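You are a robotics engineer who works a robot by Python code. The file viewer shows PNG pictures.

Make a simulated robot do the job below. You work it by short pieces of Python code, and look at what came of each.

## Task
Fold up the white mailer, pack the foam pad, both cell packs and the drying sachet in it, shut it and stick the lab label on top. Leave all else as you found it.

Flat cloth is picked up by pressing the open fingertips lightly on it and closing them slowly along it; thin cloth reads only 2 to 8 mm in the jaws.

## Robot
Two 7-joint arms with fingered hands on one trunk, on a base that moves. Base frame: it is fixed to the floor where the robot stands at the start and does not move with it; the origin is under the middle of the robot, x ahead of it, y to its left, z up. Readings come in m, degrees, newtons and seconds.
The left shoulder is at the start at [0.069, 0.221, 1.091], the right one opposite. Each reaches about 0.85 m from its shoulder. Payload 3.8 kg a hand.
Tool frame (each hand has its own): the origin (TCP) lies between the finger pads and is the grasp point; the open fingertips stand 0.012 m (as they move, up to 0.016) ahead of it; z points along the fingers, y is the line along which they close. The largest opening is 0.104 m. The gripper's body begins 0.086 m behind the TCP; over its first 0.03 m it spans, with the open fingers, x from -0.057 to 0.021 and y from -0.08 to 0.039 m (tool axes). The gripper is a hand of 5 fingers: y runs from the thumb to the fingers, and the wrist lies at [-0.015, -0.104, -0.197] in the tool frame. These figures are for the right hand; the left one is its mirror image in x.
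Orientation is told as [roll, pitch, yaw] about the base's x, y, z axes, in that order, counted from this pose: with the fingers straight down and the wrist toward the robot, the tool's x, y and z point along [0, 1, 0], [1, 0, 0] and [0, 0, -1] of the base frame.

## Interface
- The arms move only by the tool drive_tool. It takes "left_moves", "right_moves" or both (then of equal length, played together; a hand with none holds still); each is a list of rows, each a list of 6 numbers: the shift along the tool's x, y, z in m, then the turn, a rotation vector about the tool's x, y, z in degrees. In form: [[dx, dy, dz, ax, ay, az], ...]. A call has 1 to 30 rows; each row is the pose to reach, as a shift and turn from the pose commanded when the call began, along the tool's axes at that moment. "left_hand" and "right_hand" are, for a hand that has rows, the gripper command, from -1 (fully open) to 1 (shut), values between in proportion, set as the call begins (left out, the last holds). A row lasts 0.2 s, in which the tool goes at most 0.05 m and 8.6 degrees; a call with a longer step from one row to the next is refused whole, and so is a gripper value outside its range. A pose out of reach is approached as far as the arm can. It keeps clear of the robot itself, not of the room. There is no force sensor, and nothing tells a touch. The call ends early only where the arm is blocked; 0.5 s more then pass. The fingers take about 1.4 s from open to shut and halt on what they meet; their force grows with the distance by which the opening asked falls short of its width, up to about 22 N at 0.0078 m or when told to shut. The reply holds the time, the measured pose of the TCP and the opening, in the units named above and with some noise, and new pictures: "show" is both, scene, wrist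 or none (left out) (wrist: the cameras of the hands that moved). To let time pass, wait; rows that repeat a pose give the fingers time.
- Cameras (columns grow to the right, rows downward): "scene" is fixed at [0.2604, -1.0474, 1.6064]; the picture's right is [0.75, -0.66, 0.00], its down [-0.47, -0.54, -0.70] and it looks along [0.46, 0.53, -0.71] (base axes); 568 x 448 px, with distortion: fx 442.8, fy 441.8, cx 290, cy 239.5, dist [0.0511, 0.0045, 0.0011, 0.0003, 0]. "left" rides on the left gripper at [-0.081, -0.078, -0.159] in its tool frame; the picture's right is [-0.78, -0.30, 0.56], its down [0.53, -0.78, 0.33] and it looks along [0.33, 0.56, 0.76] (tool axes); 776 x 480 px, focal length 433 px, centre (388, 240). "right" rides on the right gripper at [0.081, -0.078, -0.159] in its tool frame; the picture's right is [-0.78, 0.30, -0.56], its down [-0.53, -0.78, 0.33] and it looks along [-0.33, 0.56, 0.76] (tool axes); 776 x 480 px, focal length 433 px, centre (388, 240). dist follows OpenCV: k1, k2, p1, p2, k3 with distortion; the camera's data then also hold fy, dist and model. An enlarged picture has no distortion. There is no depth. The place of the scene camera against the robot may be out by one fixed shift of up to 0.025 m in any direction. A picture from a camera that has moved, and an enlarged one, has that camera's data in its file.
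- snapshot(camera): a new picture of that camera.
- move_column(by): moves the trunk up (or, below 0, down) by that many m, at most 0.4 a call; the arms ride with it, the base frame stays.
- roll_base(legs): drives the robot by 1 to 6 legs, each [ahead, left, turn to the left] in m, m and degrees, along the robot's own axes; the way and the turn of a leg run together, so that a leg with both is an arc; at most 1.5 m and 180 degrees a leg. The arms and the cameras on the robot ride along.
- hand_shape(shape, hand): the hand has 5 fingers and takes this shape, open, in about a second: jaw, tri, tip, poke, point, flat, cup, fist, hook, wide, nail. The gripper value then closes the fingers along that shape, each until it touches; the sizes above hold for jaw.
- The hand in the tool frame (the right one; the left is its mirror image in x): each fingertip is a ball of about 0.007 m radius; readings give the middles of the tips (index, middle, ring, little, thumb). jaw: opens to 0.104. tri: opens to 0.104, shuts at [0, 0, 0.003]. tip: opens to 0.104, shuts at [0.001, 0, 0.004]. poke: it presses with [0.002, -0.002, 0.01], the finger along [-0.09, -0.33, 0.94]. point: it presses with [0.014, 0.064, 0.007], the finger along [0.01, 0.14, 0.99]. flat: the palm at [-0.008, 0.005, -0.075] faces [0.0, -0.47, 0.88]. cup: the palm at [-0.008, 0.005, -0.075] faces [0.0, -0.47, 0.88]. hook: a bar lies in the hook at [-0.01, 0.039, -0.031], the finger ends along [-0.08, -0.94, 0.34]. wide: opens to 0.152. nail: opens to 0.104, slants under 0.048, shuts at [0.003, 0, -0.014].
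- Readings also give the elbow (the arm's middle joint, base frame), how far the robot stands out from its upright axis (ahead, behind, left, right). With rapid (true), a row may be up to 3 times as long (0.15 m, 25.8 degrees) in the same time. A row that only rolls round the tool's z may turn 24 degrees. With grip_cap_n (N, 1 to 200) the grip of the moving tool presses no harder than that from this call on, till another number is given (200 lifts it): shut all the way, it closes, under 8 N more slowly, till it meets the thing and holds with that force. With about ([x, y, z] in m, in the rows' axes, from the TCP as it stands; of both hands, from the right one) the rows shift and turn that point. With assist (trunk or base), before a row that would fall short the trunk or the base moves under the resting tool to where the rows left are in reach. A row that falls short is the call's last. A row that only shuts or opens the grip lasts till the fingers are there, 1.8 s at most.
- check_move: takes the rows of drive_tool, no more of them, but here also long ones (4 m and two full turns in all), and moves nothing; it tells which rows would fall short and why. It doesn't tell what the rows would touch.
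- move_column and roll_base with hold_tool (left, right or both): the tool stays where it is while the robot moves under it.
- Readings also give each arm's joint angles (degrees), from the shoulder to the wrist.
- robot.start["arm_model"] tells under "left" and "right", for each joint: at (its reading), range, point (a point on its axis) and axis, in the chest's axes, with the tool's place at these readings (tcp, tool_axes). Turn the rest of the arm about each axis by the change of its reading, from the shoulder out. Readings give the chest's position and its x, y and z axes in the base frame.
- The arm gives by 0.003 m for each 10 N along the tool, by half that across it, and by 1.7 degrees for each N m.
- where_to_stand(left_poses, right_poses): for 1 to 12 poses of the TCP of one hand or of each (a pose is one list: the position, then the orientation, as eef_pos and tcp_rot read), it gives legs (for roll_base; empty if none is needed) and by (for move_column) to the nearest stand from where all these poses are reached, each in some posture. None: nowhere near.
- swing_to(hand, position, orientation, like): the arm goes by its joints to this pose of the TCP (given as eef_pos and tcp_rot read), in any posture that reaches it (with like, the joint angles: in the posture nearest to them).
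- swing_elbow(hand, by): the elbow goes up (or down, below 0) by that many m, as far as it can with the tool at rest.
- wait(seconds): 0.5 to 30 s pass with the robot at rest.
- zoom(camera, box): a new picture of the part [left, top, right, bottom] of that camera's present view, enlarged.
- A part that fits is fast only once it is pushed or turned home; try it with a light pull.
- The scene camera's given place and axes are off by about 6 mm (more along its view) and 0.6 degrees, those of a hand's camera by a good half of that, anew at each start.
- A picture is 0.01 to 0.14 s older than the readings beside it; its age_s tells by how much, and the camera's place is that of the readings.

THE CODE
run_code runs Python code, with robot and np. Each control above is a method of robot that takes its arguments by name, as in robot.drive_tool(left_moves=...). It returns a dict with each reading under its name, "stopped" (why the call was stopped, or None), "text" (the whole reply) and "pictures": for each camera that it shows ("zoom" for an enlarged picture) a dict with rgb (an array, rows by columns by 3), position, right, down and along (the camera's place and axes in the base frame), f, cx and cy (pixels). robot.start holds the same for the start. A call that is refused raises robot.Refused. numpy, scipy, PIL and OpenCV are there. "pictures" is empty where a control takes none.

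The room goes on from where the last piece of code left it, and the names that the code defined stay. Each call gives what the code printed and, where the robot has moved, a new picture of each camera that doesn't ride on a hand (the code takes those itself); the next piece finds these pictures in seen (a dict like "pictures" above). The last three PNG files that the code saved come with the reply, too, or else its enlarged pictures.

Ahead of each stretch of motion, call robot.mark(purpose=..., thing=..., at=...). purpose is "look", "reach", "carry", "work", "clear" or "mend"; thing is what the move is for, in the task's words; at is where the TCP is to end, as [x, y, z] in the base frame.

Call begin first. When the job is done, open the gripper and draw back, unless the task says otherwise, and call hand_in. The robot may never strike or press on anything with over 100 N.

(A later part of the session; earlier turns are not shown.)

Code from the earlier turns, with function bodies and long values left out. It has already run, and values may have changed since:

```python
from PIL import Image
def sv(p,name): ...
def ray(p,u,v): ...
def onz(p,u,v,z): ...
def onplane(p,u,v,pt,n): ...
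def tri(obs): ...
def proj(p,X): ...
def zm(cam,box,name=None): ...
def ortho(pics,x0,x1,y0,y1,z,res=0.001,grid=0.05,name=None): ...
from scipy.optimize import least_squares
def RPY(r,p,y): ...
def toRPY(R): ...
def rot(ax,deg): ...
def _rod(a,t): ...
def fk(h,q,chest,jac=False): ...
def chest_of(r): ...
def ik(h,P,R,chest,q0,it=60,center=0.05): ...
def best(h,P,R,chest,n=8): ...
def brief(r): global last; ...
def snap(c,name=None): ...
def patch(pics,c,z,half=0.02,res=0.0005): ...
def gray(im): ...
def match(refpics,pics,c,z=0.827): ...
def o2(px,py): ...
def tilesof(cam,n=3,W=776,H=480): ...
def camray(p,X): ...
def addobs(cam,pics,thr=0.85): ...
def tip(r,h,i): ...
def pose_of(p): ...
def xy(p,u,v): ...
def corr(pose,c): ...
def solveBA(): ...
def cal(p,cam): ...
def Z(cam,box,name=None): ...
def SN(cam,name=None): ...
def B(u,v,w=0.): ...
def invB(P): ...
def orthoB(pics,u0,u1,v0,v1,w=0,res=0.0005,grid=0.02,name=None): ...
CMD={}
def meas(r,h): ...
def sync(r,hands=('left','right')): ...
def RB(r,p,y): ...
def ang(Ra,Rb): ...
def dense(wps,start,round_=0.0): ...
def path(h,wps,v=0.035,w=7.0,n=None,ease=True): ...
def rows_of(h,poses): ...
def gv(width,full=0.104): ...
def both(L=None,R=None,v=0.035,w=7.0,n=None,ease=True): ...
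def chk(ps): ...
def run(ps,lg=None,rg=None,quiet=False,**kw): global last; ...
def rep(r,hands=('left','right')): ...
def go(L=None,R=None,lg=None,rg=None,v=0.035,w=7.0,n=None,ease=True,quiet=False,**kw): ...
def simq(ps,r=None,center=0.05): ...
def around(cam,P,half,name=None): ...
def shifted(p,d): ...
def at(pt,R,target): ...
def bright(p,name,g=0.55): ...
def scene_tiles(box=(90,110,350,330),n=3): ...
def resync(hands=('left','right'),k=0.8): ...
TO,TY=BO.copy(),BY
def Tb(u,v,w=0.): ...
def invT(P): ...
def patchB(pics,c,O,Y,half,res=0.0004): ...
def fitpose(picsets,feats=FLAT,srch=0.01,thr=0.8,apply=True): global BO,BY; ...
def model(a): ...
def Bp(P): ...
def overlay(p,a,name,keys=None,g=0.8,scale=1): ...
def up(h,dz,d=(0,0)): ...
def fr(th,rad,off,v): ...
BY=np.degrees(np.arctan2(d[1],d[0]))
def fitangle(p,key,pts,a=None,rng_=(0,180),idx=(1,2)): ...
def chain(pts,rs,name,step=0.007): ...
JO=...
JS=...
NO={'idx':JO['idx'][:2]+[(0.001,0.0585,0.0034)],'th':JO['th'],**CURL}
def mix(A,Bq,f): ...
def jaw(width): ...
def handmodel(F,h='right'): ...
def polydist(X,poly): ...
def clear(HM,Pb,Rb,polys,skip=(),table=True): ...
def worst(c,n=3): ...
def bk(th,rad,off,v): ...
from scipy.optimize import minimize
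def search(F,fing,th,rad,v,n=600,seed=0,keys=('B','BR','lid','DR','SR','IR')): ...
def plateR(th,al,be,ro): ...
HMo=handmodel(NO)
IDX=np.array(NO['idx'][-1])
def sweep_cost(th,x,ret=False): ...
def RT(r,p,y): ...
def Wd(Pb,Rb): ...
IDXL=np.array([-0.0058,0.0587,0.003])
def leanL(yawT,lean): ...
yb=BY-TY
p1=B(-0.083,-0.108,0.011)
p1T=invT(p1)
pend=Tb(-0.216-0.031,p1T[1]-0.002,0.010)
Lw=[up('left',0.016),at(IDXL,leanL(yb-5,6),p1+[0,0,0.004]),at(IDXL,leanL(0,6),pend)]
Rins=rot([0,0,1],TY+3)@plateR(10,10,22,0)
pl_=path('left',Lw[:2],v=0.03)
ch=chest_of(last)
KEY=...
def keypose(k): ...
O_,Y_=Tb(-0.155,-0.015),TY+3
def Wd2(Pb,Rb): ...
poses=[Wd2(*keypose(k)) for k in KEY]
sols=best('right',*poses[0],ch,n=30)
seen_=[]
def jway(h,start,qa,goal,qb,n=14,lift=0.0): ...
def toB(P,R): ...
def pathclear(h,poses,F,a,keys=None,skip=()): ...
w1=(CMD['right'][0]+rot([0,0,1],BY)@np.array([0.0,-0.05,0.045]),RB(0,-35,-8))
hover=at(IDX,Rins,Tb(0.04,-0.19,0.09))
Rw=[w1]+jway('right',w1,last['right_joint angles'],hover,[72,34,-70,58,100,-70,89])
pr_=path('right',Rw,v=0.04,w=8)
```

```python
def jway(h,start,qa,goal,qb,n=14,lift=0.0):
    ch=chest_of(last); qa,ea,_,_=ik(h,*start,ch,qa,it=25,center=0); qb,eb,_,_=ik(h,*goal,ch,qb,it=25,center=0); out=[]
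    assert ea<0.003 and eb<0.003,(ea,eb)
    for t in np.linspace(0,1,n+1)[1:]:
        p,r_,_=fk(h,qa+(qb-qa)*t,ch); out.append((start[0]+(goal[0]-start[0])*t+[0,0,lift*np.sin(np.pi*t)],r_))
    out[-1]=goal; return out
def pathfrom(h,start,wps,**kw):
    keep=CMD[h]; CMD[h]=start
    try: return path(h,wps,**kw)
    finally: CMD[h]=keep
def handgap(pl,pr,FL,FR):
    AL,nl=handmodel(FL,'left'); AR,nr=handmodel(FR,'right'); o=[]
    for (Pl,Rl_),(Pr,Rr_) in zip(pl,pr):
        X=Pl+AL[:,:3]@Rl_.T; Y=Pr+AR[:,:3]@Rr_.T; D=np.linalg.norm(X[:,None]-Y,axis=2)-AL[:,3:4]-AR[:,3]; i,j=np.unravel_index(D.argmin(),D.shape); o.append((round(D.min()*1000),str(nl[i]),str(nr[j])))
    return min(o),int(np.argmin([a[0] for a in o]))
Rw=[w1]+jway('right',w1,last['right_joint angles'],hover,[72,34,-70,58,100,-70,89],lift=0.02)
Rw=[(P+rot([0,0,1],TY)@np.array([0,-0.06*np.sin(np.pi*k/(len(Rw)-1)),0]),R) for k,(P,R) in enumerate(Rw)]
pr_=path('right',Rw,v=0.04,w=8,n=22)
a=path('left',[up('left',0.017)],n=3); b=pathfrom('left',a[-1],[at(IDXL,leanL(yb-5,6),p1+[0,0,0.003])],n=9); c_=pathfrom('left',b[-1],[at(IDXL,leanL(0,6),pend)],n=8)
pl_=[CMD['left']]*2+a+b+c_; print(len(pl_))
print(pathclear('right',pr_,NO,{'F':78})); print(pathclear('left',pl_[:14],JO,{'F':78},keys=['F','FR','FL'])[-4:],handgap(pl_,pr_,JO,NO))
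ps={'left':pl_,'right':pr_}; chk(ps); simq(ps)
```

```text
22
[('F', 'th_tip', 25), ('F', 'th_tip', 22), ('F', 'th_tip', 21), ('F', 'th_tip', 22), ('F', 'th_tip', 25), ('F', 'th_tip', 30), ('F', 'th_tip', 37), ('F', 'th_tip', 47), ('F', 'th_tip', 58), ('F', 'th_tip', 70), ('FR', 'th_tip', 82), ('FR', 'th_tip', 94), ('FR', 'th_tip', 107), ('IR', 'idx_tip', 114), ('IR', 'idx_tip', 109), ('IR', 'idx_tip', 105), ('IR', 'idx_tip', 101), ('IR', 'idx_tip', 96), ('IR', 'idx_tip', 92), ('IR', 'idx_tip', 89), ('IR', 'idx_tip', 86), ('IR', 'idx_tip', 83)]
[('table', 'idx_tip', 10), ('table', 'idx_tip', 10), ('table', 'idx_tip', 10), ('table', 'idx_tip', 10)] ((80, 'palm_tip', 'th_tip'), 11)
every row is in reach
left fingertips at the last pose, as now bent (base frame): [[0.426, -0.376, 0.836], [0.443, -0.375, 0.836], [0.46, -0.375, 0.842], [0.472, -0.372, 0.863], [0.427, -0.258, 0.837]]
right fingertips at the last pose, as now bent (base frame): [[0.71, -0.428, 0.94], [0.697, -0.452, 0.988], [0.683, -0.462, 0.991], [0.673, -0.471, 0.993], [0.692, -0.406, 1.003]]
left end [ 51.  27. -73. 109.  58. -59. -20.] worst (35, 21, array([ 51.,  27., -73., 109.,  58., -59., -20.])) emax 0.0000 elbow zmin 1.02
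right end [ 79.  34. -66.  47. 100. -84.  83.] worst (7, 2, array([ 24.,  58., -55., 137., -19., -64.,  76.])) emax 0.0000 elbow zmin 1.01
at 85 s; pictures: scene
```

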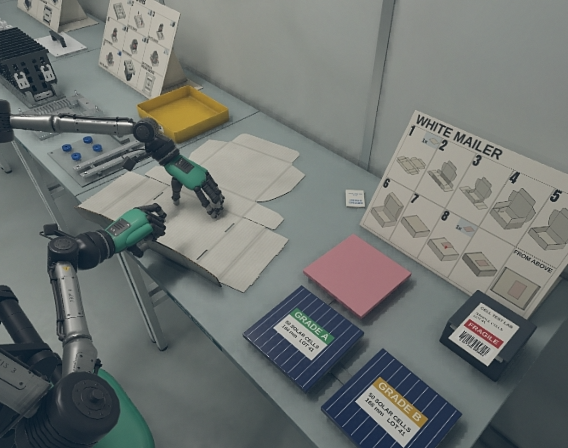

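```python
robot.mark(purpose='work',thing='white mailer: draw it straight over the table edge by its front wall',at=pl_[-1][0].tolist())
r=run(ps,rg=-1)
T=scene_tiles((50,125,330,345))
BO=Tb(-0.15,-0.015); BY=TY+4
orthoB(T,-0.2,0.46,-0.32,0.32,res=0.0007,grid=0.05,name='o.png'); SN('left','a.png'); SN('right','b.png');
```

```text
t 90.3 stopped: None
  left box [-0.178  -0.0245  0.0139] err mm [-0.8 -0.5  0.3] ang 0.2 w 0.0963 q [63, 29, -85, 109, 62, -51, -14] elb [0.32 0.1  1.06]
     idx [-0.1991 -0.0801  0.0102] mid [-0.1821 -0.0839  0.0113] thumb [-0.1631  0.0327  0.0124]
  right box [ 0.0525 -0.1917  0.1413] err mm [-1.2  0.9 -2.6] ang 0.4 w 0.0938 q [65, 21, -21, 47, 61, -100, 81] elb [ 0.37 -0.55  1.09]
     idx [ 0.0615 -0.2105  0.0905] mid [ 0.038  -0.2324  0.162 ] thumb [ 0.0441 -0.1664  0.1947]
at 97 s; pictures: scene, o.png, a.png, b.png
```

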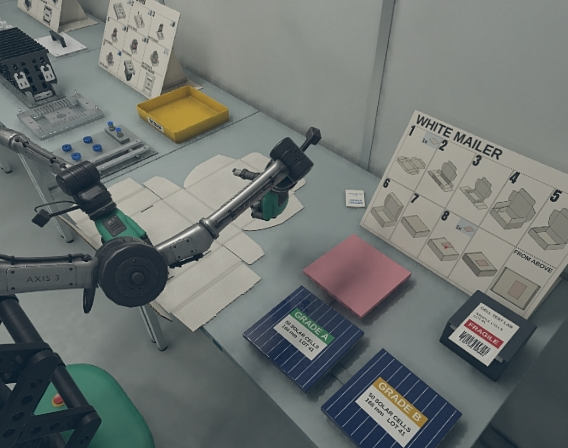

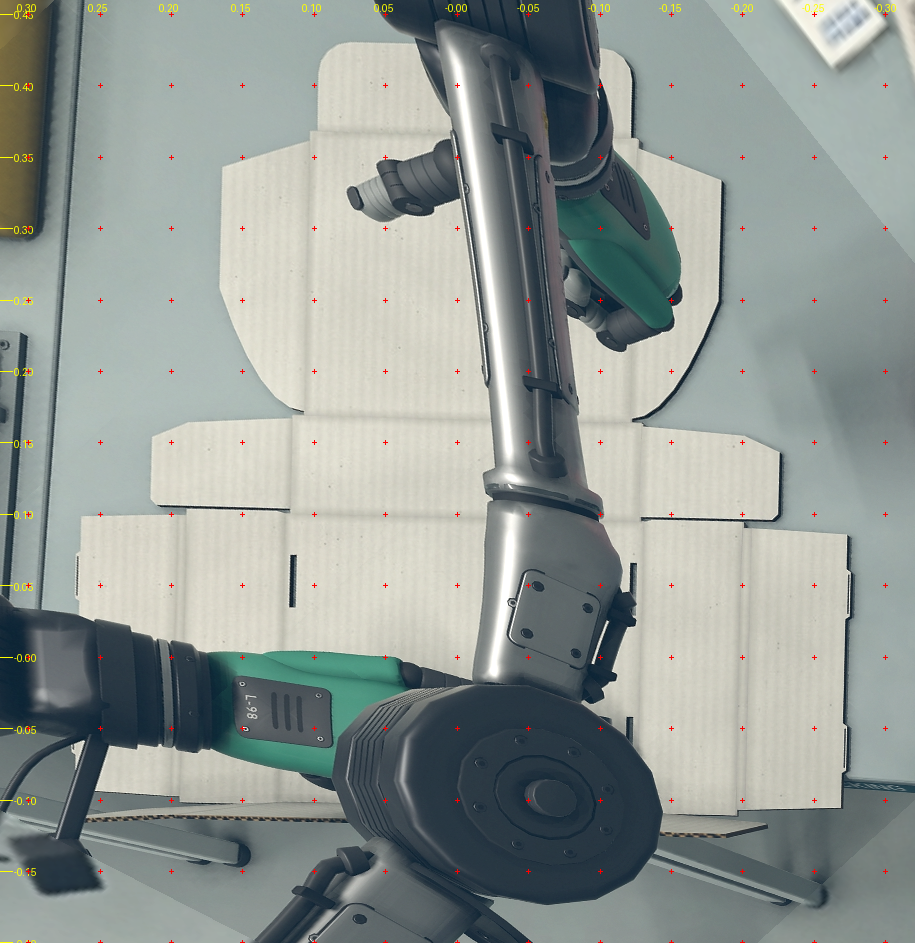

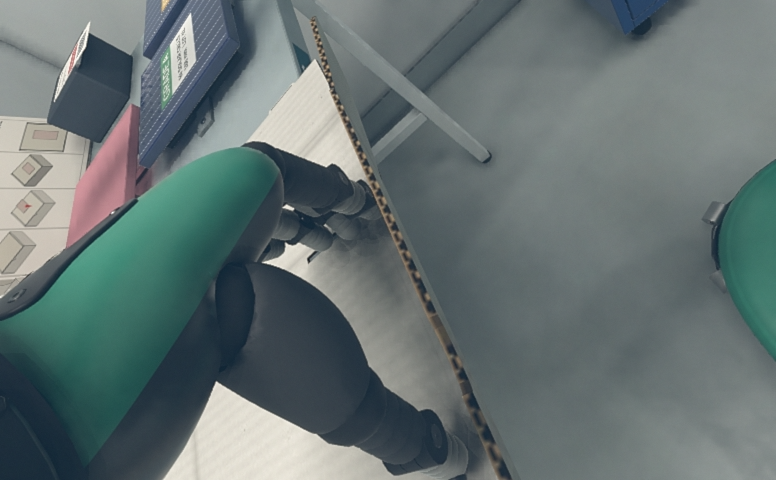

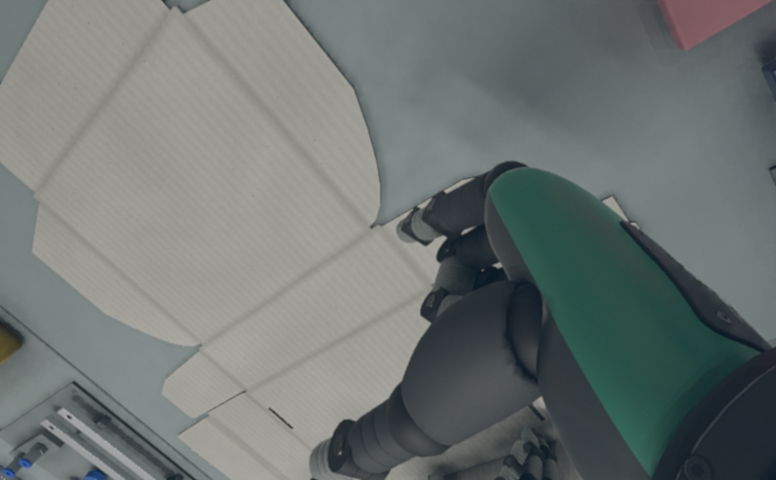

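```python
BO=Tb(-0.152,-0.02); BY=TY+3
fitpose([T]); rep(last); print(last['right_fingertips'],last['left_fingertips'])
ims=[zm('right',[290,160,520,480])['rgb'][:,250:530] for i in range(3)]; Image.fromarray(np.clip(np.hstack(ims)*1.8,0,255).astype(np.uint8)).save('a.png')
ims=[zm('left',[270,160,500,480])['rgb'][:,250:530] for i in range(3)]; Image.fromarray(np.clip(np.hstack(ims)*1.3,0,255).astype(np.uint8)).save('b.png')
overlay(SN('right'),{'F':78},'c.png')
```

```text
13 matches; resid mm [('s', 0.2, 0.1), ('s', 0.2, 0.0), ('s', -0.1, 0.0), ('s', -0.2, -0.4), ('s', -0.0, -0.0), ('s', -0.2, -0.4), ('s', -0.0, 0.0), ('s', -0.0, 0.3), ('s', -0.6, -1.3), ('s', 0.0, -0.0), ('s', 0.2, 0.4), ('s', 0.2, 0.4), ('s', 0.0, 0.0)]
box in table frame [-0.1529 -0.0177  0.    ] yaw 2.65
t 90.3 stopped: None
  left box [-0.0917 -0.0483  0.0139] err mm [-0.7 -0.7  0.3] ang 0.2 w 0.0963 q [63, 29, -85, 109, 62, -51, -14] elb [0.32 0.1  1.06]
     idx [-0.1004 -0.1071  0.0102] mid [-0.083  -0.1071  0.0113] thumb [-0.0894  0.0107  0.0124]
  right box [ 0.1693 -0.1622  0.1413] err mm [-1.4  0.6 -2.6] ang 0.4 w 0.0938 q [65, 21, -21, 47, 61, -100, 81] elb [ 0.37 -0.55  1.09]
     idx [ 0.1821 -0.1787  0.0905] mid [ 0.1638 -0.2051  0.162 ] thumb [ 0.1556 -0.1393  0.1947]
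[[0.001, 0.0548, 0.0037], [-0.0096, -0.0043, -0.0467], [-0.0246, -0.007, -0.055], [-0.0362, -0.0073, -0.0626], [-0.0003, -0.0597, 0.0013]] [[-0.0065, 0.0591, 0.0032], [0.0109, 0.0584, 0.0039], [0.0278, 0.0602, 0.0006], [0.0432, 0.0569, -0.0194], [-0.0004, -0.0591, 0.0014]]
at 102 s; pictures: a.png, b.png, c.png
```

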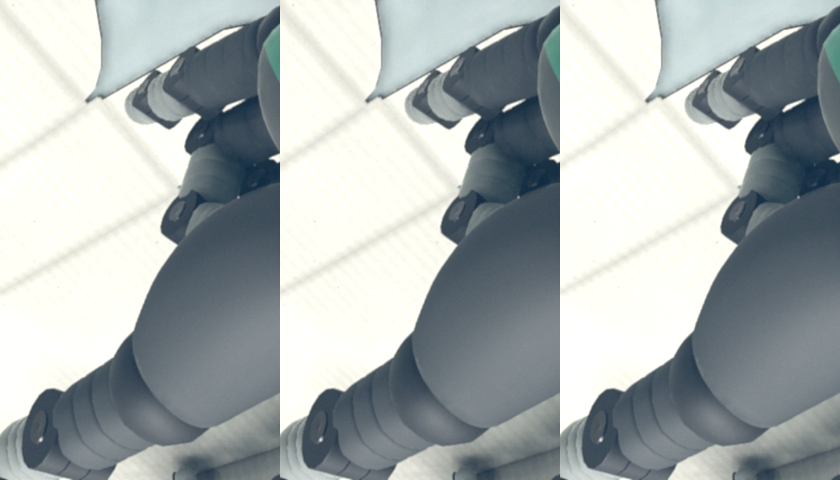

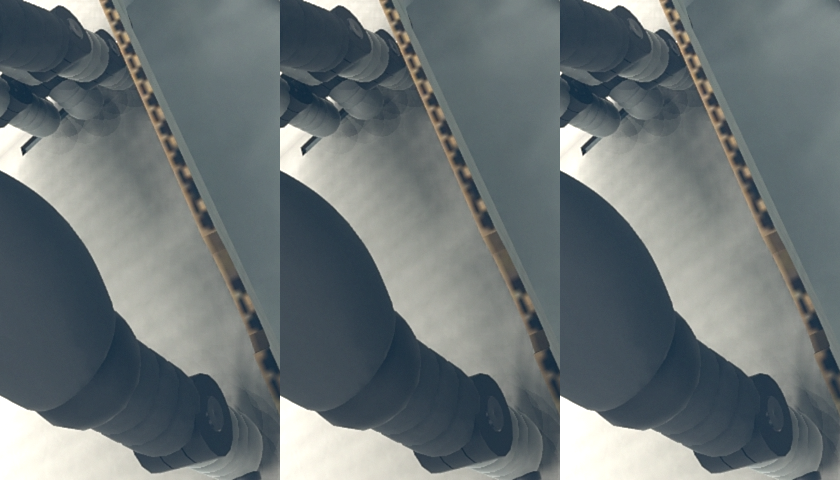

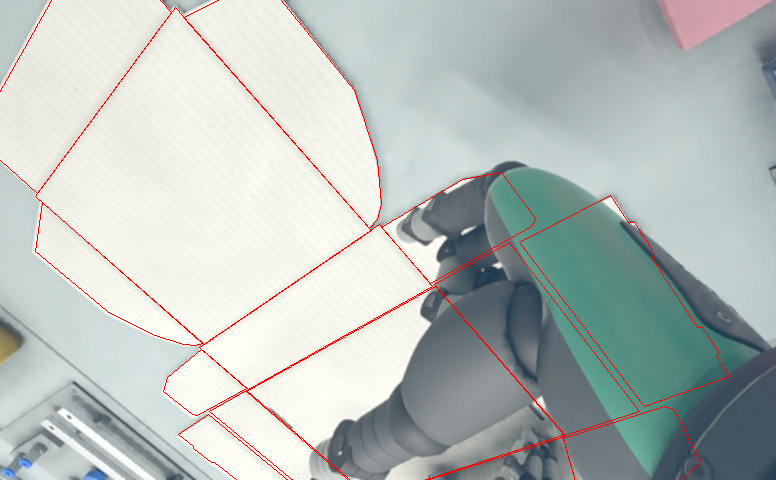

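```python
resync()
robot.mark(purpose='work',thing='white mailer: tip its rear up over the table edge',at=at(IDXL,leanL(2,20),B(-0.0965,-0.105,-0.002))[0].tolist())
r=go(L=[at(IDXL,leanL(1,12),B(-0.098,-0.106,0.006)),at(IDXL,leanL(2,20),B(-0.0965,-0.105,-0.002))],n=6)
pr=SN('right'); zs=Z('scene',[150,135,330,277]); zs2=Z('scene',[140,230,290,348])
overlay(pr,{'F':78},'a.png'); overlay(zs,{'F':78},'b.png',scale=1.5); overlay(zs2,{'F':78},'c.png',scale=1.5)
```

```text
t 104.0 stopped: None
  left box [-0.092  -0.0461  0.0063] err mm [-0.6  0.3  3.5] ang 0.6 w 0.0987 q [59, 31, -88, 116, 36, -50, -2] elb [0.31 0.11 1.05]
     idx [-0.0974 -0.1042  0.0025] mid [-0.0811 -0.1046  0.007 ] thumb [-0.0912  0.013   0.0042]
at 105 s; pictures: scene, a.png, b.png, c.png
```

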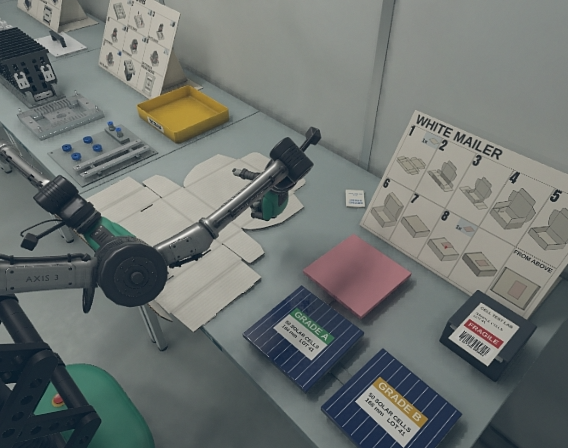

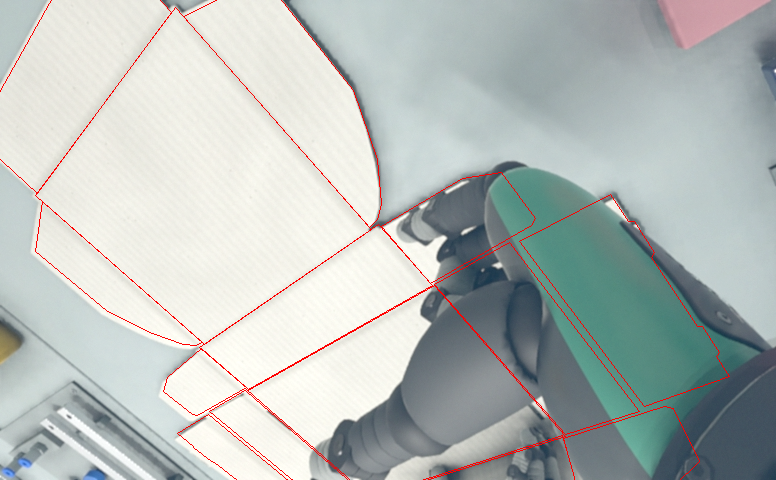

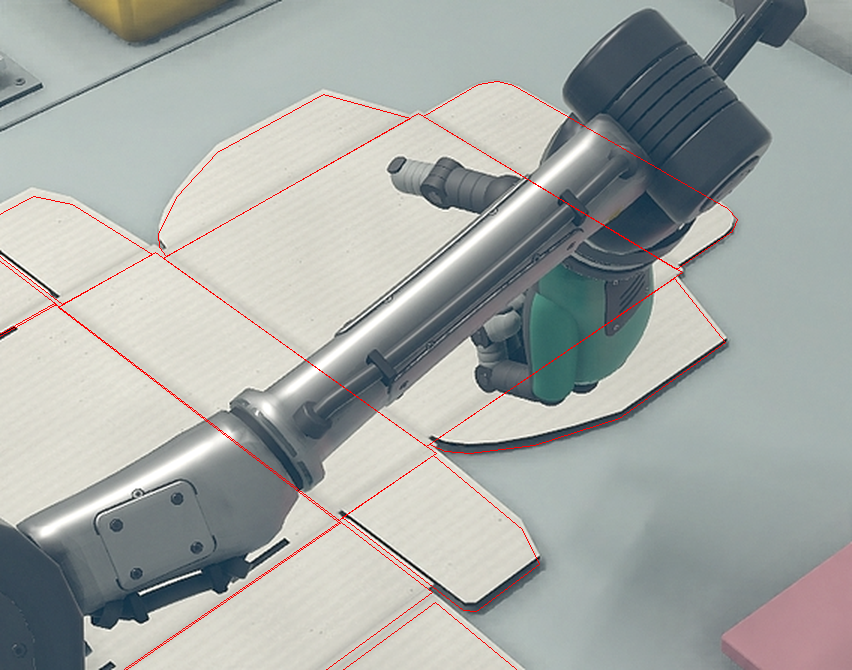

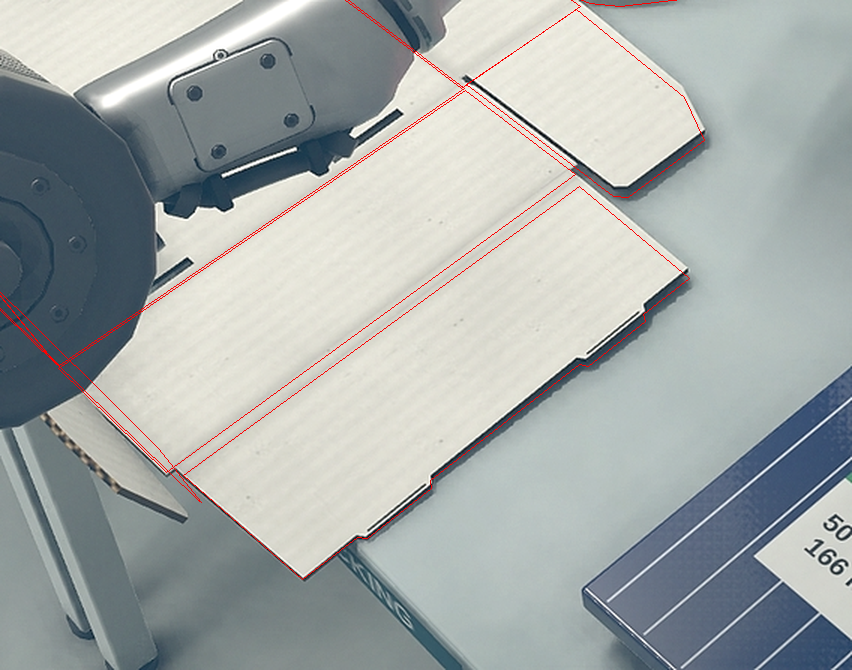

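```python
r=go(L=[at(IDXL,leanL(2,19),B(-0.0945,-0.105,-0.0095))],n=4)
pr=SN('right'); zs=Z('scene',[150,135,330,277]); pl=SN('left')
overlay(pr,{'F':78},'a.png'); overlay(zs,{'F':78},'b.png',scale=1.5); overlay(pl,{'F':78},'c.png')
```

```text
t 108.5 stopped: None
  left box [-0.091  -0.0466  0.002 ] err mm [-1.7 -0.2  6.8] ang 1.5 w 0.0961 q [58, 31, -88, 116, 36, -49, -3] elb [0.31 0.11 1.04]
     idx [-0.098  -0.1059 -0.002 ] mid [-0.0793 -0.1045  0.005 ] thumb [-0.09    0.0128 -0.0003]
at 110 s; pictures: scene, a.png, b.png, c.png
```

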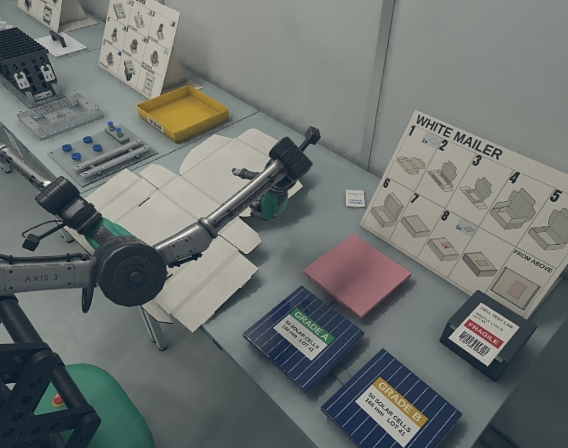

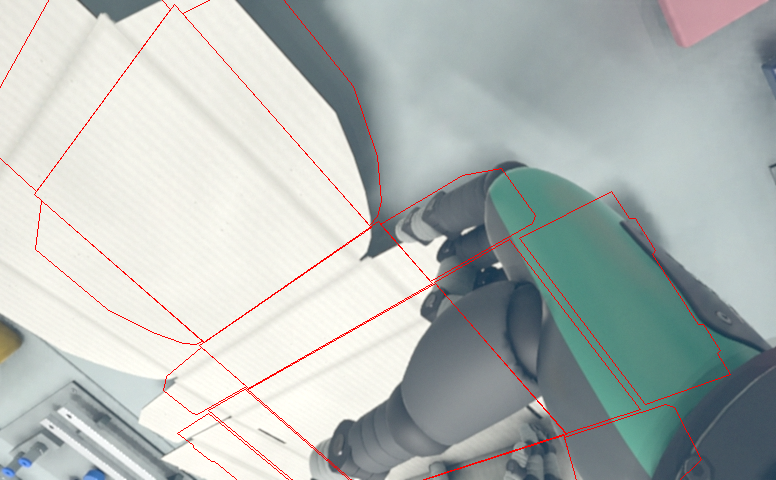

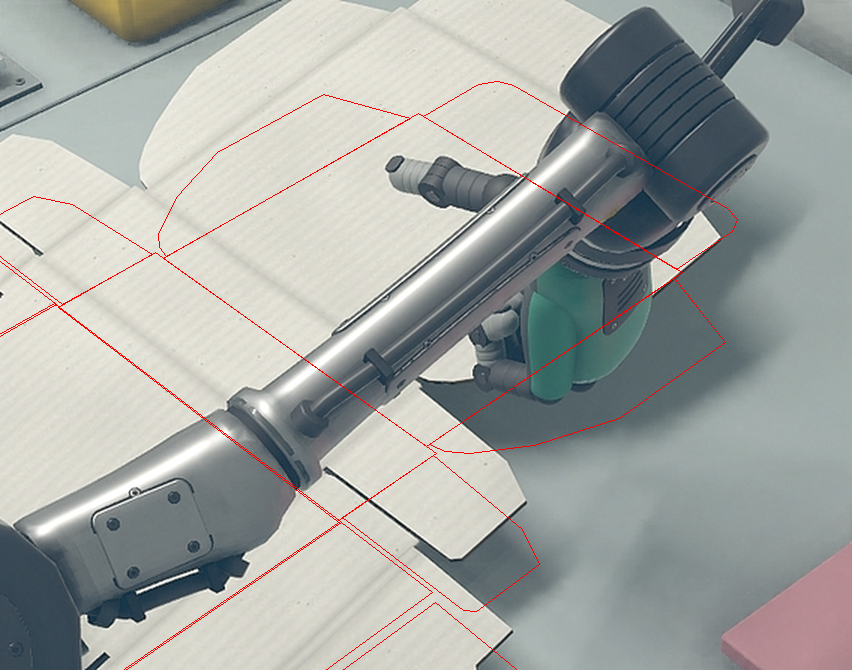

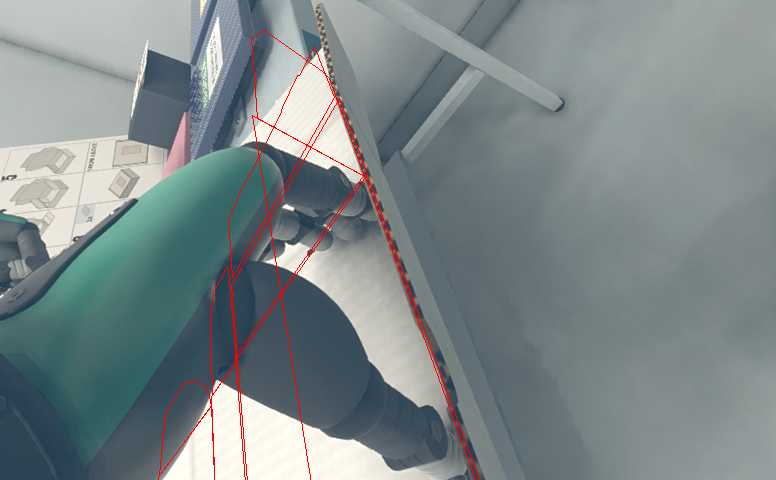

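```python
def tiltP(Pb,x):
    tau,du,dv=x[:3]; W_=Bp(Pb+np.array([du,dv,0])); piv=Tb(-0.214,0,-0.003); Rt=rot(rot([0,0,1],TY)@np.array([0,-1.,0]),tau)
    return (W_-piv)@Rt.T+piv
obs=[(pr,(360,260),'lid',0),(pr,(107,15),'lid',1),(pr,(335,110),'DR',4),(zs,(419/1.5,382/1.5),'lid',0),(zs,(327/1.5,469/1.5),'BR',0),(zs,(525/1.5,503/1.5),'BR',3),(zs,(511/1.5,631/1.5),'IR',10),(zs,(133/1.5,187/1.5),'B',2),(zs,(719/1.5,237/1.5),'tuck',1),(pr,(147,456),'IL',10)]
def f(x):
    m=model({'B':x[3],'lid':x[4]}); return np.concatenate([(proj(p,tiltP(m[k][i],x))[0]-np.array(uv))/p['f']*np.linalg.norm(p['position']-BO)*1000 for p,uv,k,i in obs])
s_=least_squares(f,[10,0,0,0,0],loss='soft_l1',x_scale=[1,.001,.001,1,1]); XT=s_.x; print(XT,np.round(s_.fun,1))
m=model({'B':XT[3],'lid':XT[4]}); print('notch',invB(tiltP(m['lid'][0],XT)),'dust corner',invB(tiltP(m['DR'][5],XT)))
print('front wall rel',fitangle(pl,'F',[(365,170),(410,285),(470,460)],rng_=(30,100)))
```

```text
[11.6403  0.002   0.0028 -2.383  -4.9101] [ -3.6   2.1   2.   -0.3  -4.9   1.1  -3.9   0.5   0.4  -0.1   1.3   0.8   2.9  -0.4   1.4   3.1   4.2 -50.3  16.    0.7]
notch [ 0.1673 -0.1115  0.0437] dust corner [ 0.3377 -0.171   0.0572]
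front wall rel (np.float64(1.5781919425285098), np.float64(46.5))
at 110 s; pictures: none, as the robot has not moved
```

```python
polysT={k:np.array([invB(q) for q in tiltP(p,XT)]) for k,p in m.items() if k in('B','BR','lid','DR','SR','IR','base')}
o_=polysT['B'][0]; er=(polysT['B'][1]-o_); er/=np.linalg.norm(er); thT=np.degrees(np.arcsin(er[2])); nT=np.array([-er[2],0,er[0]]); print(o_,thT)
def pT(rad,v,off): return np.array([o_[0],XT[2],o_[2]])+er*rad+nT*off+np.array([0,v,0])
IDXr=np.array([0.001,0.057,0.0035])
for be in(8,14,20):
  for al in(5,15):
    Rm=plateR(thT,al,be,-3); out=[]
    for a in[(0.089,-0.168,0.012),(0.089,-0.168,0),(0.086,-0.160,-0.012),(0.08,-0.145,-0.014),(0.075,-0.13,-0.015),(0.069,-0.112,-0.016)]:
        out.append(worst(clear(HMo,pT(*a)-Rm@IDXr,Rm,polysT),1)[0])
    print(be,al,out)
```

```text
[ 0.0997 -0.1195  0.0328] 9.244716770045091
8 5 [('DR', 'idx_tip', 17), ('DR', 'idx_tip', 13), ('BR', 'mid', 10), ('BR', 'mid', 4), ('BR', 'mid', 1), ('DR', 'idx', -4)]
8 15 [('DR', 'idx_tip', 17), ('DR', 'idx_tip', 13), ('BR', 'ring', 11), ('DR', 'idx', 6), ('DR', 'idx', -1), ('DR', 'idx', -7)]
14 5 [('DR', 'idx_tip', 17), ('DR', 'idx_tip', 13), ('BR', 'mid', 12), ('BR', 'mid', 6), ('DR', 'idx', 0), ('DR', 'idx', -6)]
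14 15 [('DR', 'idx_tip', 17), ('DR', 'idx_tip', 13), ('DR', 'idx_tip', 12), ('DR', 'idx', 5), ('DR', 'idx', -2), ('DR', 'idx', -7)]
20 5 [('DR', 'idx_tip', 17), ('DR', 'idx_tip', 14), ('DR', 'idx_tip', 12), ('DR', 'idx', 6), ('DR', 'idx', -1), ('DR', 'idx', -8)]
20 15 [('DR', 'idx_tip', 17), ('DR', 'idx_tip', 13), ('DR', 'idx', 12), ('DR', 'idx', 5), ('DR', 'idx', -4), ('DR', 'idx', -10)]
at 110 s; pictures: none, as the robot has not moved
```

```python
Rm=plateR(thT,2,9,0)
via=[(0.088,-0.168,0.012),(0.086,-0.164,-0.008),(0.079,-0.150,-0.014),(0.070,-0.132,-0.015),(0.065,-0.113,-0.015)]
print([worst(clear(HMo,pT(*a)-Rm@IDXr,Rm,polysT),1)[0] for a in via])
W=[Wd(pT(*a)-Rm@IDXr,Rm) for a in via]
a=path('right',W[:1],v=0.025,w=6); b=pathfrom('right',a[-1],W[1:],v=0.013); ps={'right':a+b}
c=chk(ps)
if 'every row' in c['text']:
    robot.mark(purpose='reach',thing='back wall of the mailer',at=W[-1][0].tolist())
    r=run(ps); print(r['right_fingertips'][0])
    pr=SN('right'); bright(pr,'a.png',0.7); zb=around('right',tip(r,'right',0),110); bright(zb,'c.png',0.6); zs=Z('scene',[190,165,310,260]); bright(zs,'b.png',0.7)
```

```text
[('DR', 'idx_tip', 17), ('DR', 'idx_tip', 13), ('BR', 'mid', 4), ('BR', 'mid', 2), ('BR', 'idx', -2)]
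every row is in reach
right fingertips at the last pose, as now bent (base frame): [[0.691, -0.356, 0.855], [0.675, -0.399, 0.919], [0.66, -0.408, 0.921], [0.649, -0.416, 0.921], [0.67, -0.342, 0.968]]
t 114.8 stopped: None
  right box [ 0.1572 -0.1041  0.0845] err mm [1.3 0.6 0.2] ang 0.4 w 0.0938 q [52, 19, -17, 54, 69, -90, 86] elb [ 0.34 -0.54  1.03]
     idx [ 0.1672 -0.1094  0.0308] mid [ 0.1473 -0.1498  0.0949] thumb [ 0.1471 -0.0931  0.1423]
[0.001, 0.0548, 0.0037]
at 117 s; pictures: scene, a.png, c.png, b.png
```

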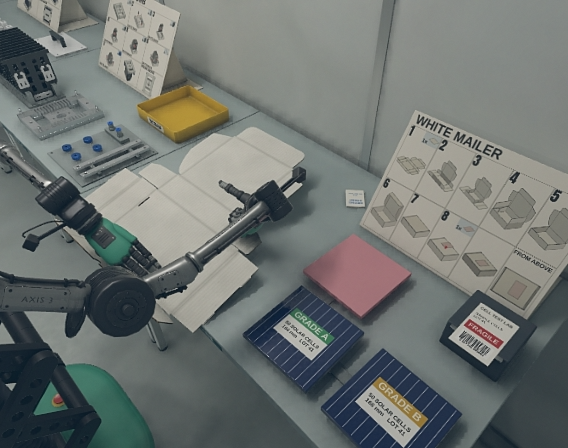

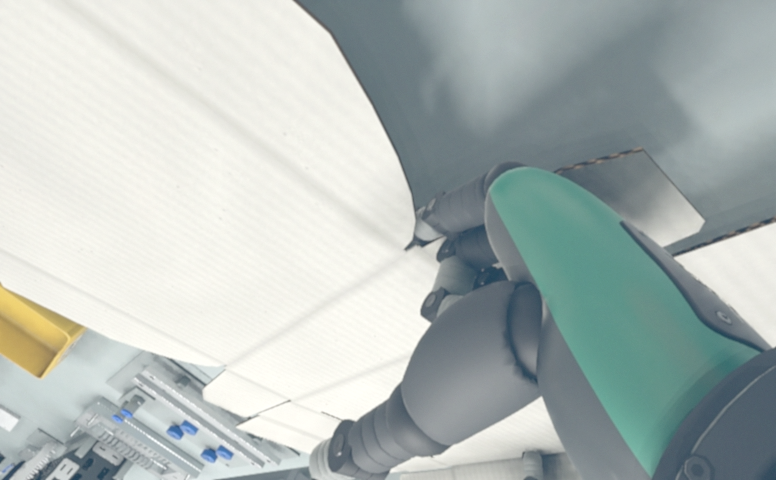

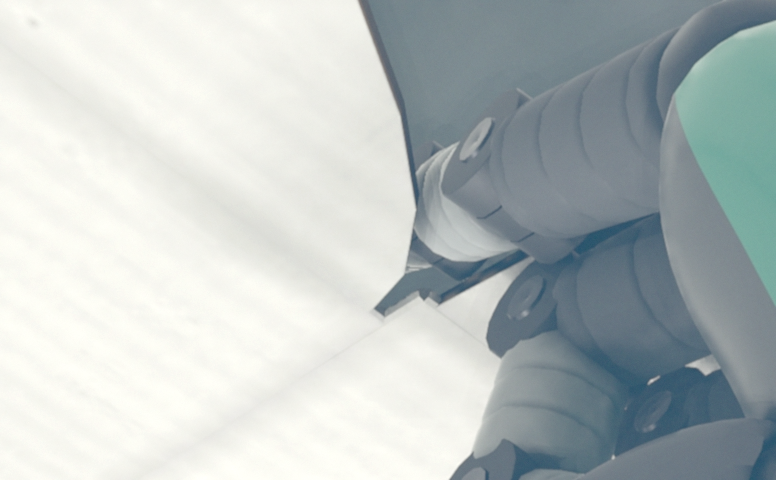

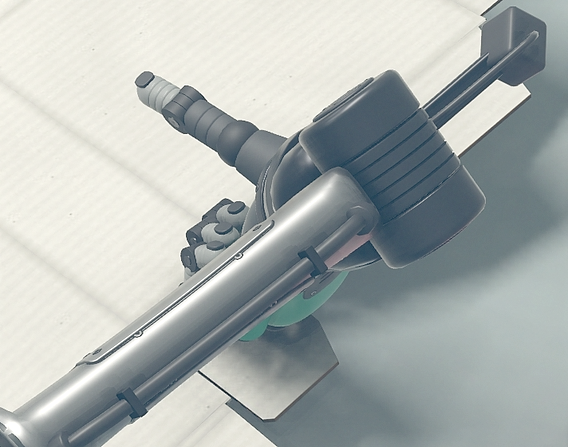

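```python
THS=np.array([0,-0.008,0.003]); HL=handmodel(JS,'left')
for u in(-0.02,-0.035):
  for pitch in(-22,-30):
    for yaw in(-15,-35):
        Rm=RPY(0,pitch,yaw); P=np.array([u,-0.03,0.007])-Rm@THS
        print(u,pitch,yaw,[worst(clear(HL,P,Rm,{k:p for k,p in model({'B':th,'F':78}).items() if k in('lid','tuck','B')},table=False),1)[0] for th in(130,140)],worst(clear(HL,P,Rm,{k:p for k,p in model({'F':78}).items() if k in('F','FR','FL')},table=False),1))
Rm=RPY(0,-28,-15); P=np.array([-0.03,-0.03,0.007])-Rm@THS
print(handgap([(P,Rm)]*len(KEY),[keypose(k) for k in KEY],JS,NO))
for k in KEY: print(k[0],worst(clear(HMo,*keypose(k),{a:p for a,p in model({'B':k[0],'F':78}).items() if a in('B','BR','lid','DR','FR','F','tuck')}),4))
```

```text
-0.02 -22 -15 [('lid', 'mid', 7), ('lid', 'palm', -14)] [('F', 'wrist', 20)]
-0.02 -22 -35 [('lid', 'lit', 2), ('lid', 'palm', -15)] [('F', 'wrist', 21)]
-0.02 -30 -15 [('lid', 'mid', 16), ('lid', 'palm_tip', -11)] [('F', 'wrist', 8)]
-0.02 -30 -35 [('lid', 'ring', 10), ('lid', 'palm_tip', -15)] [('F', 'wrist', 3)]
-0.035 -22 -15 [('lid', 'mid', 18), ('lid', 'palm_tip', -10)] [('F', 'th', 16)]
-0.035 -22 -35 [('lid', 'lit', 14), ('lid', 'palm_tip', -14)] [('F', 'wrist', 19)]
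-0.035 -30 -15 [('lid', 'mid', 27), ('lid', 'mid', -2)] [('F', 'th', 3)]
-0.035 -30 -35 [('lid', 'ring', 22), ('lid', 'ring', -6)] [('F', 'wrist', 5)]
((39, 'idx', 'th_tip'), 8)
14 [('DR', 'idx', -9), ('table', 'idx_tip', -5), ('B', 'idx', 2), ('lid', 'idx', 3)]
22 [('DR', 'idx', -6), ('B', 'idx', 0), ('BR', 'idx', 1), ('lid', 'idx', 3)]
32 [('DR', 'idx', -5), ('B', 'idx', 0), ('BR', 'idx', 0), ('lid', 'idx', 2)]
45 [('DR', 'idx', -3), ('BR', 'idx', 0), ('B', 'idx', 0), ('lid', 'idx', 2)]
60 [('DR', 'idx', -1), ('BR', 'idx', -1), ('B', 'idx', -1), ('lid', 'idx', 1)]
76 [('DR', 'idx', -1), ('B', 'idx', 0), ('BR', 'idx', 0), ('lid', 'idx', 1)]
92 [('DR', 'idx', -1), ('B', 'idx', 0), ('BR', 'idx', 0), ('lid', 'idx', 1)]
108 [('DR', 'idx', -1), ('B', 'idx', 0), ('BR', 'idx', 1), ('lid', 'idx', 1)]
122 [('DR', 'idx', 0), ('B', 'idx_tip', 1), ('BR', 'idx', 1), ('lid', 'idx', 2)]
132 [('B', 'idx_tip', 0), ('DR', 'idx', 1), ('BR', 'idx', 2), ('lid', 'idx', 2)]
141 [('B', 'idx_tip', -1), ('BR', 'idx', 2), ('DR', 'mid', 2), ('lid', 'idx', 2)]
at 117 s; pictures: none, as the robot has not moved
```

```python
Rh=RB(0,-29,-12)
a=path('left',[at(IDXL,leanL(2,8),B(-0.088,-0.103,0.02))],n=4)
b=pathfrom('left',a[-1],[(B(-0.045,-0.035,0.05),RB(0,-8,-60)),at(THS,Rh,B(-0.022,-0.03,0.03))],v=0.03,w=8)
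c_=[at(THS,Rh,B(-0.022,-0.03,w)) for w in(0.018,0.010,0.004,-0.001,-0.003)]
ps={'left':a+b+c_}; print(len(ps['left']))
print(pathclear('left',b,jaw(0.06),{'F':78},keys=['F','FR','FL'])); print(handgap(ps['left'],[CMD['right']]*len(ps['left']),JO,NO)); c=chk(ps); simq(ps)
if 'every row' in c['text']:
    robot.mark(purpose='reach',thing='base of the mailer: hold it',at=c_[-1][0].tolist())
    run({'left':a},quiet=True); r=run({'left':b+c_},lg=1); rep(r,['right']); print(r['left_fingertips'],r['right_fingertips'][0])
    pr=SN('right'); overlay(pr,{'F':78,'B':38},'a.png'); pl=SN('left'); overlay(pl,{'F':78,'B':38},'b.png'); zs=Z('scene',[50,95,340,335]); overlay(zs,{'F':78,'B':38},'c.png',scale=1.5)
```

```text
22
[('F', 'idx', 17), ('F', 'th_tip', 22), ('F', 'th_tip', 26), ('F', 'th_tip', 31), ('F', 'th_tip', 36), ('table', 'th_tip', 34), ('table', 'th_tip', 31), ('table', 'th_tip', 27), ('table', 'th_tip', 23), ('table', 'th_tip', 20), ('table', 'th_tip', 17), ('table', 'th_tip', 14), ('table', 'th_tip', 11)]
((112, 'idx_tip', 'lit'), 13)
every row is in reach
left fingertips at the last pose, as now bent (base frame): [[0.555, -0.306, 0.855], [0.557, -0.289, 0.854], [0.558, -0.272, 0.858], [0.549, -0.256, 0.873], [0.455, -0.288, 0.801]]
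left end [ 13.  14. -60. 109. -41. -63.  62.] worst (24, 11, array([ 36.,  29., -65., 120.,   8., -61.,  39.])) emax 0.0000 elbow zmin 0.92
t 124.7 stopped: None
  left box [-0.0212 -0.0333  0.0151] err mm [-4.6 -2.2 11.6] ang 0.8 w 0.0 q [31, 21, -76, 111, -32, -73, 76] elb [0.22 0.06 0.95]
     idx [-0.0137 -0.0413  0.0137] mid [-0.0141 -0.0239  0.0143] thumb [-0.0241 -0.0332  0.0139]
t 124.7 stopped: None
  right box [ 0.1561 -0.1071  0.0849] err mm [ 0.2 -2.4  0.6] ang 0.6 w 0.0982 q [52, 18, -17, 53, 69, -90, 86] elb [ 0.34 -0.54  1.03]
     idx [ 0.1673 -0.1164  0.0242] mid [ 0.1461 -0.1528  0.0953] thumb [ 0.1461 -0.0969  0.1423]
[[-0.0062, 0.0071, 0.0057], [0.0107, 0.004, 0.0031], [0.0275, 0.004, -0.0003], [0.0428, 0.0057, -0.0113], [-0.0005, -0.0031, -0.0003]] [0.0007, 0.0624, 0.0009]
at 127 s; pictures: scene, a.png, b.png, c.png
```

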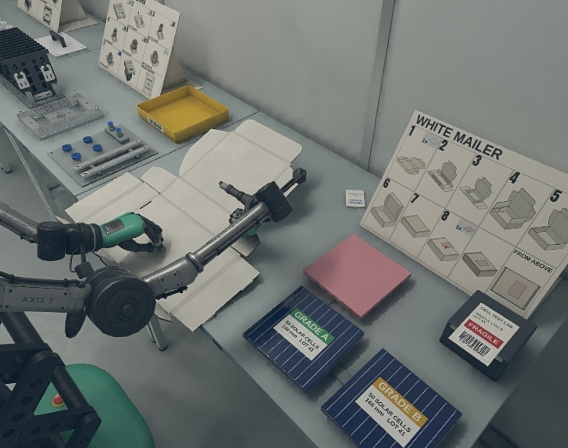

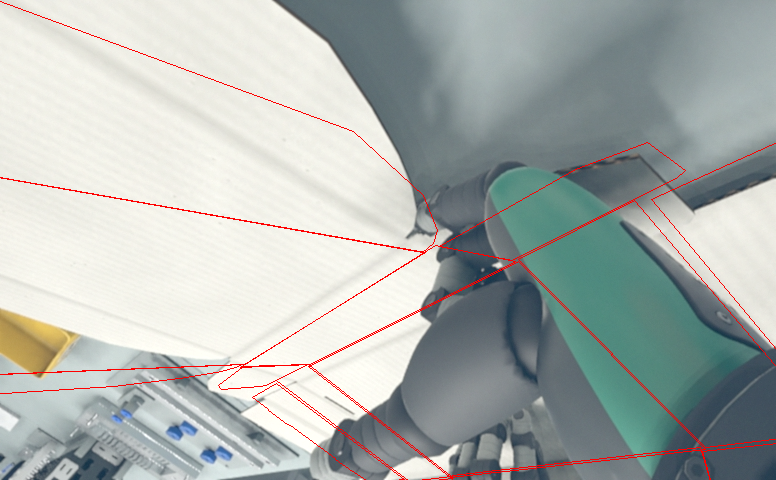

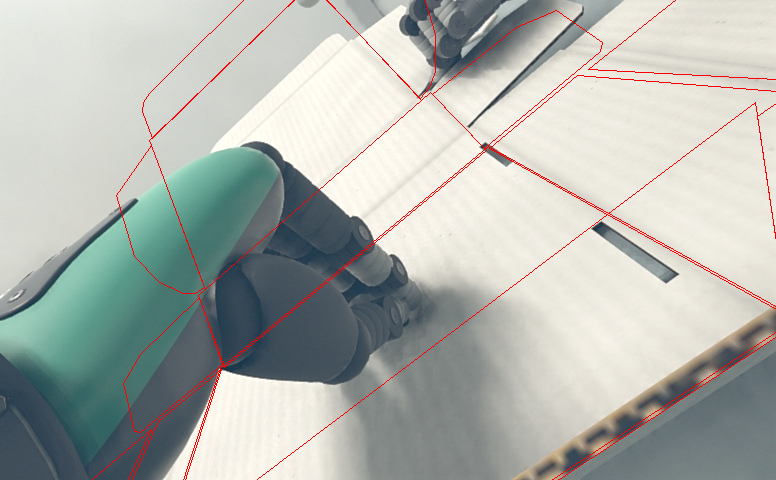

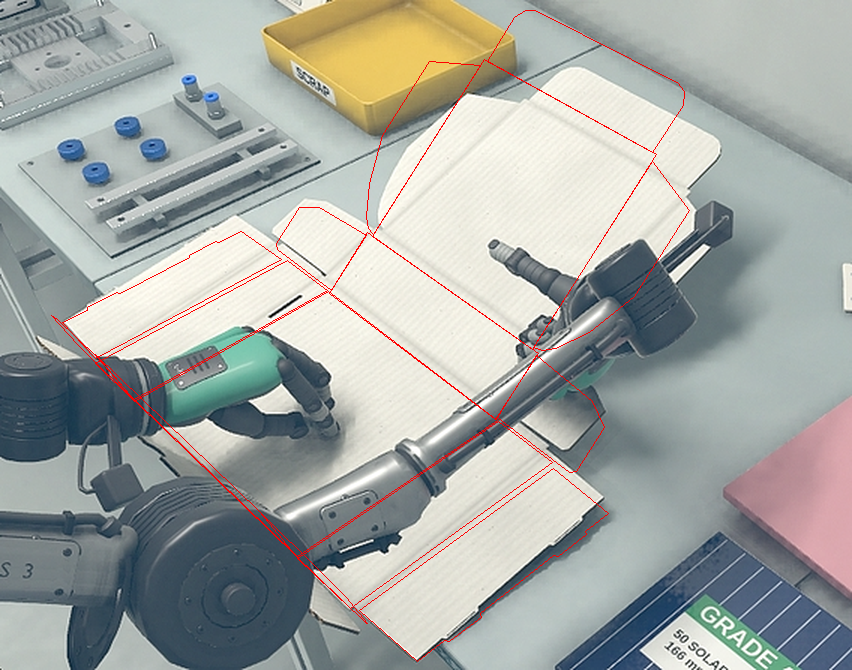

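```python
k=1.5
obs=[(pr,(407,236),'lid',0),(pr,(329,41),'DR',4),(pl,(420,96),'lid',0),(pl,(469,127),'BR',0),(zs,(466/k,94/k),'DL',5),(zs,(689/k,194/k),'lid',1),(zs,(604/k,497/k),'IR',10),(zs,(238/k,215/k),'IL',10),(zs,(325/k,275/k),'BL',0),(zs,(417/k,660/k),'IR',1),(zs,(65/k,322/k),'IL',1),(zs,(365/k,222/k),'B',2)]
def f(x):
    m=model({'B':x[3],'lid':x[4]}); Rz=rot([0,0,1],x[5]); return np.concatenate([(proj(p,tiltP(Rz@m[k][i],x))[0]-np.array(uv))/p['f']*np.linalg.norm(p['position']-B(0.1,0))*1000 for p,uv,k,i in obs])
s_=least_squares(f,[5,0,0,15,0,0],loss='soft_l1',x_scale=[1,.001,.001,1,1,1]); XT=s_.x; print(XT,np.round(s_.fun,1))
m=model({'B':XT[3],'lid':XT[4]}); Rz=rot([0,0,1],XT[5]); print('notch',invB(tiltP(Rz@m['lid'][0],XT)),'hinge',invB(tiltP(Rz@m['B'][0],XT)))
print('front wall',fitangle(pl,'F',[(530,472),(650,392),(770,317)],rng_=(30,100)))
zb=around('right',tip(r,'right',0),110); bright(zb,'c.png',0.6)
```

```text
[ 6.5129  0.0021  0.0022 11.7322 -0.7087 -0.2523] [ 1.   1.2 -0.4  0.9 -1.1  4.1 -2.1  0.9  2.6  1.8  1.7 -1.1  0.8 -0.1 -0.6  0.9  2.8 -0.4 -0.2  0.7  0.9  1.5 11.8  5.9]
notch [ 0.1668 -0.1129  0.0391] hinge [ 0.1018 -0.1207  0.0177]
front wall (np.float64(2.486820276772023), np.float64(59.0))
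at 129 s; pictures: c.png
```

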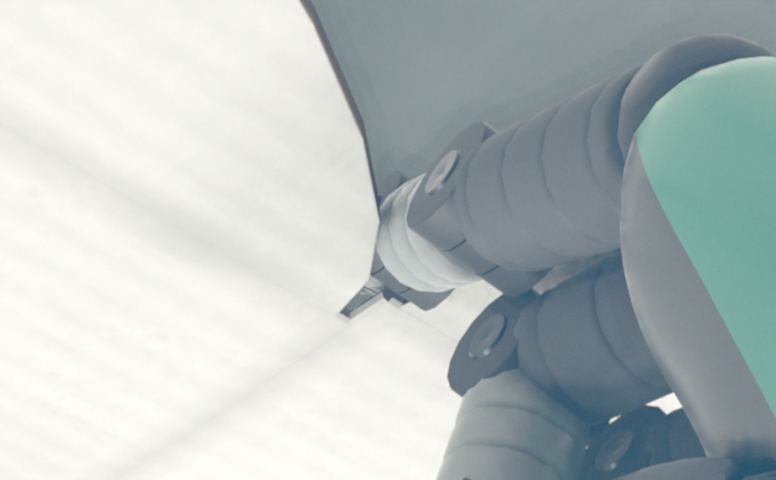

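```python
SH_=np.array([0.002,0.002,0])
def kp(k,hz=0.0):
    th,al,be,ro,rad,v,off=k; Rm=plateR(th,al,be,ro); return Wd(bk(th,rad/1000,off/1000,v/1000)+SH_+[0,0,hz]-Rm@IDXr,Rm)
W=[kp((28,2,9,16,65,-113,-13),0.014),kp((42,2,7,30,64,-111,-12),0.011),kp((60,2,5,44,62,-110,-10),0.006)]
print([np.round(invB(P+R@IDXr),4) for P,R in [CMD['right']]+W])
ps={'right':path('right',W,v=0.006,w=3)}; print(len(ps['right'])); c=chk(ps)
if 'every row' in c['text']:
    robot.mark(purpose='work',thing='back wall of the mailer',at=kp(KEY[-1])[0].tolist())
    r=run(ps); rep(r,['left']); print(r['right_fingertips'][0])
    pr=SN('right'); overlay(pr,{'F':65,'B':58},'a.png'); pl=SN('left'); overlay(pl,{'F':65,'B':58},'b.png'); zs=Z('scene',[50,75,340,335]); overlay(zs,{'F':65,'B':58},'c.png',scale=1.5)
```

```text
[array([ 0.1662, -0.1102,  0.0284]), array([ 0.167 , -0.111 ,  0.0315]), array([ 0.1591, -0.109 ,  0.0434]), array([ 0.1432, -0.108 ,  0.0532])]
9
every row is in reach
right fingertips at the last pose, as now bent (base frame): [[0.668, -0.358, 0.875], [0.643, -0.403, 0.938], [0.627, -0.412, 0.937], [0.616, -0.419, 0.935], [0.635, -0.351, 0.989]]
t 133.5 stopped: None
  right box [ 0.1294 -0.1084  0.1081] err mm [ 3.  -1.9  0.4] ang 1.0 w 0.0982 q [38, 22, -10, 74, 72, -86, 90] elb [ 0.29 -0.57  0.99]
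     idx [ 0.145  -0.1127  0.0517] mid [ 0.1158 -0.1541  0.1132] thumb [ 0.1125 -0.1021  0.1644]
t 133.5 stopped: None
  left box [-0.0161 -0.0339  0.0114] err mm [ 0.5 -2.7  7.9] ang 0.5 w 0.0 q [31, 21, -76, 110, -33, -73, 76] elb [0.22 0.06 0.95]
     idx [-0.0086 -0.0418  0.01  ] mid [-0.0111 -0.0237  0.0117] thumb [-0.0148 -0.0329  0.0119]
[-0.0013, 0.0587, 0.0014]
at 136 s; pictures: scene, a.png, b.png, c.png
```

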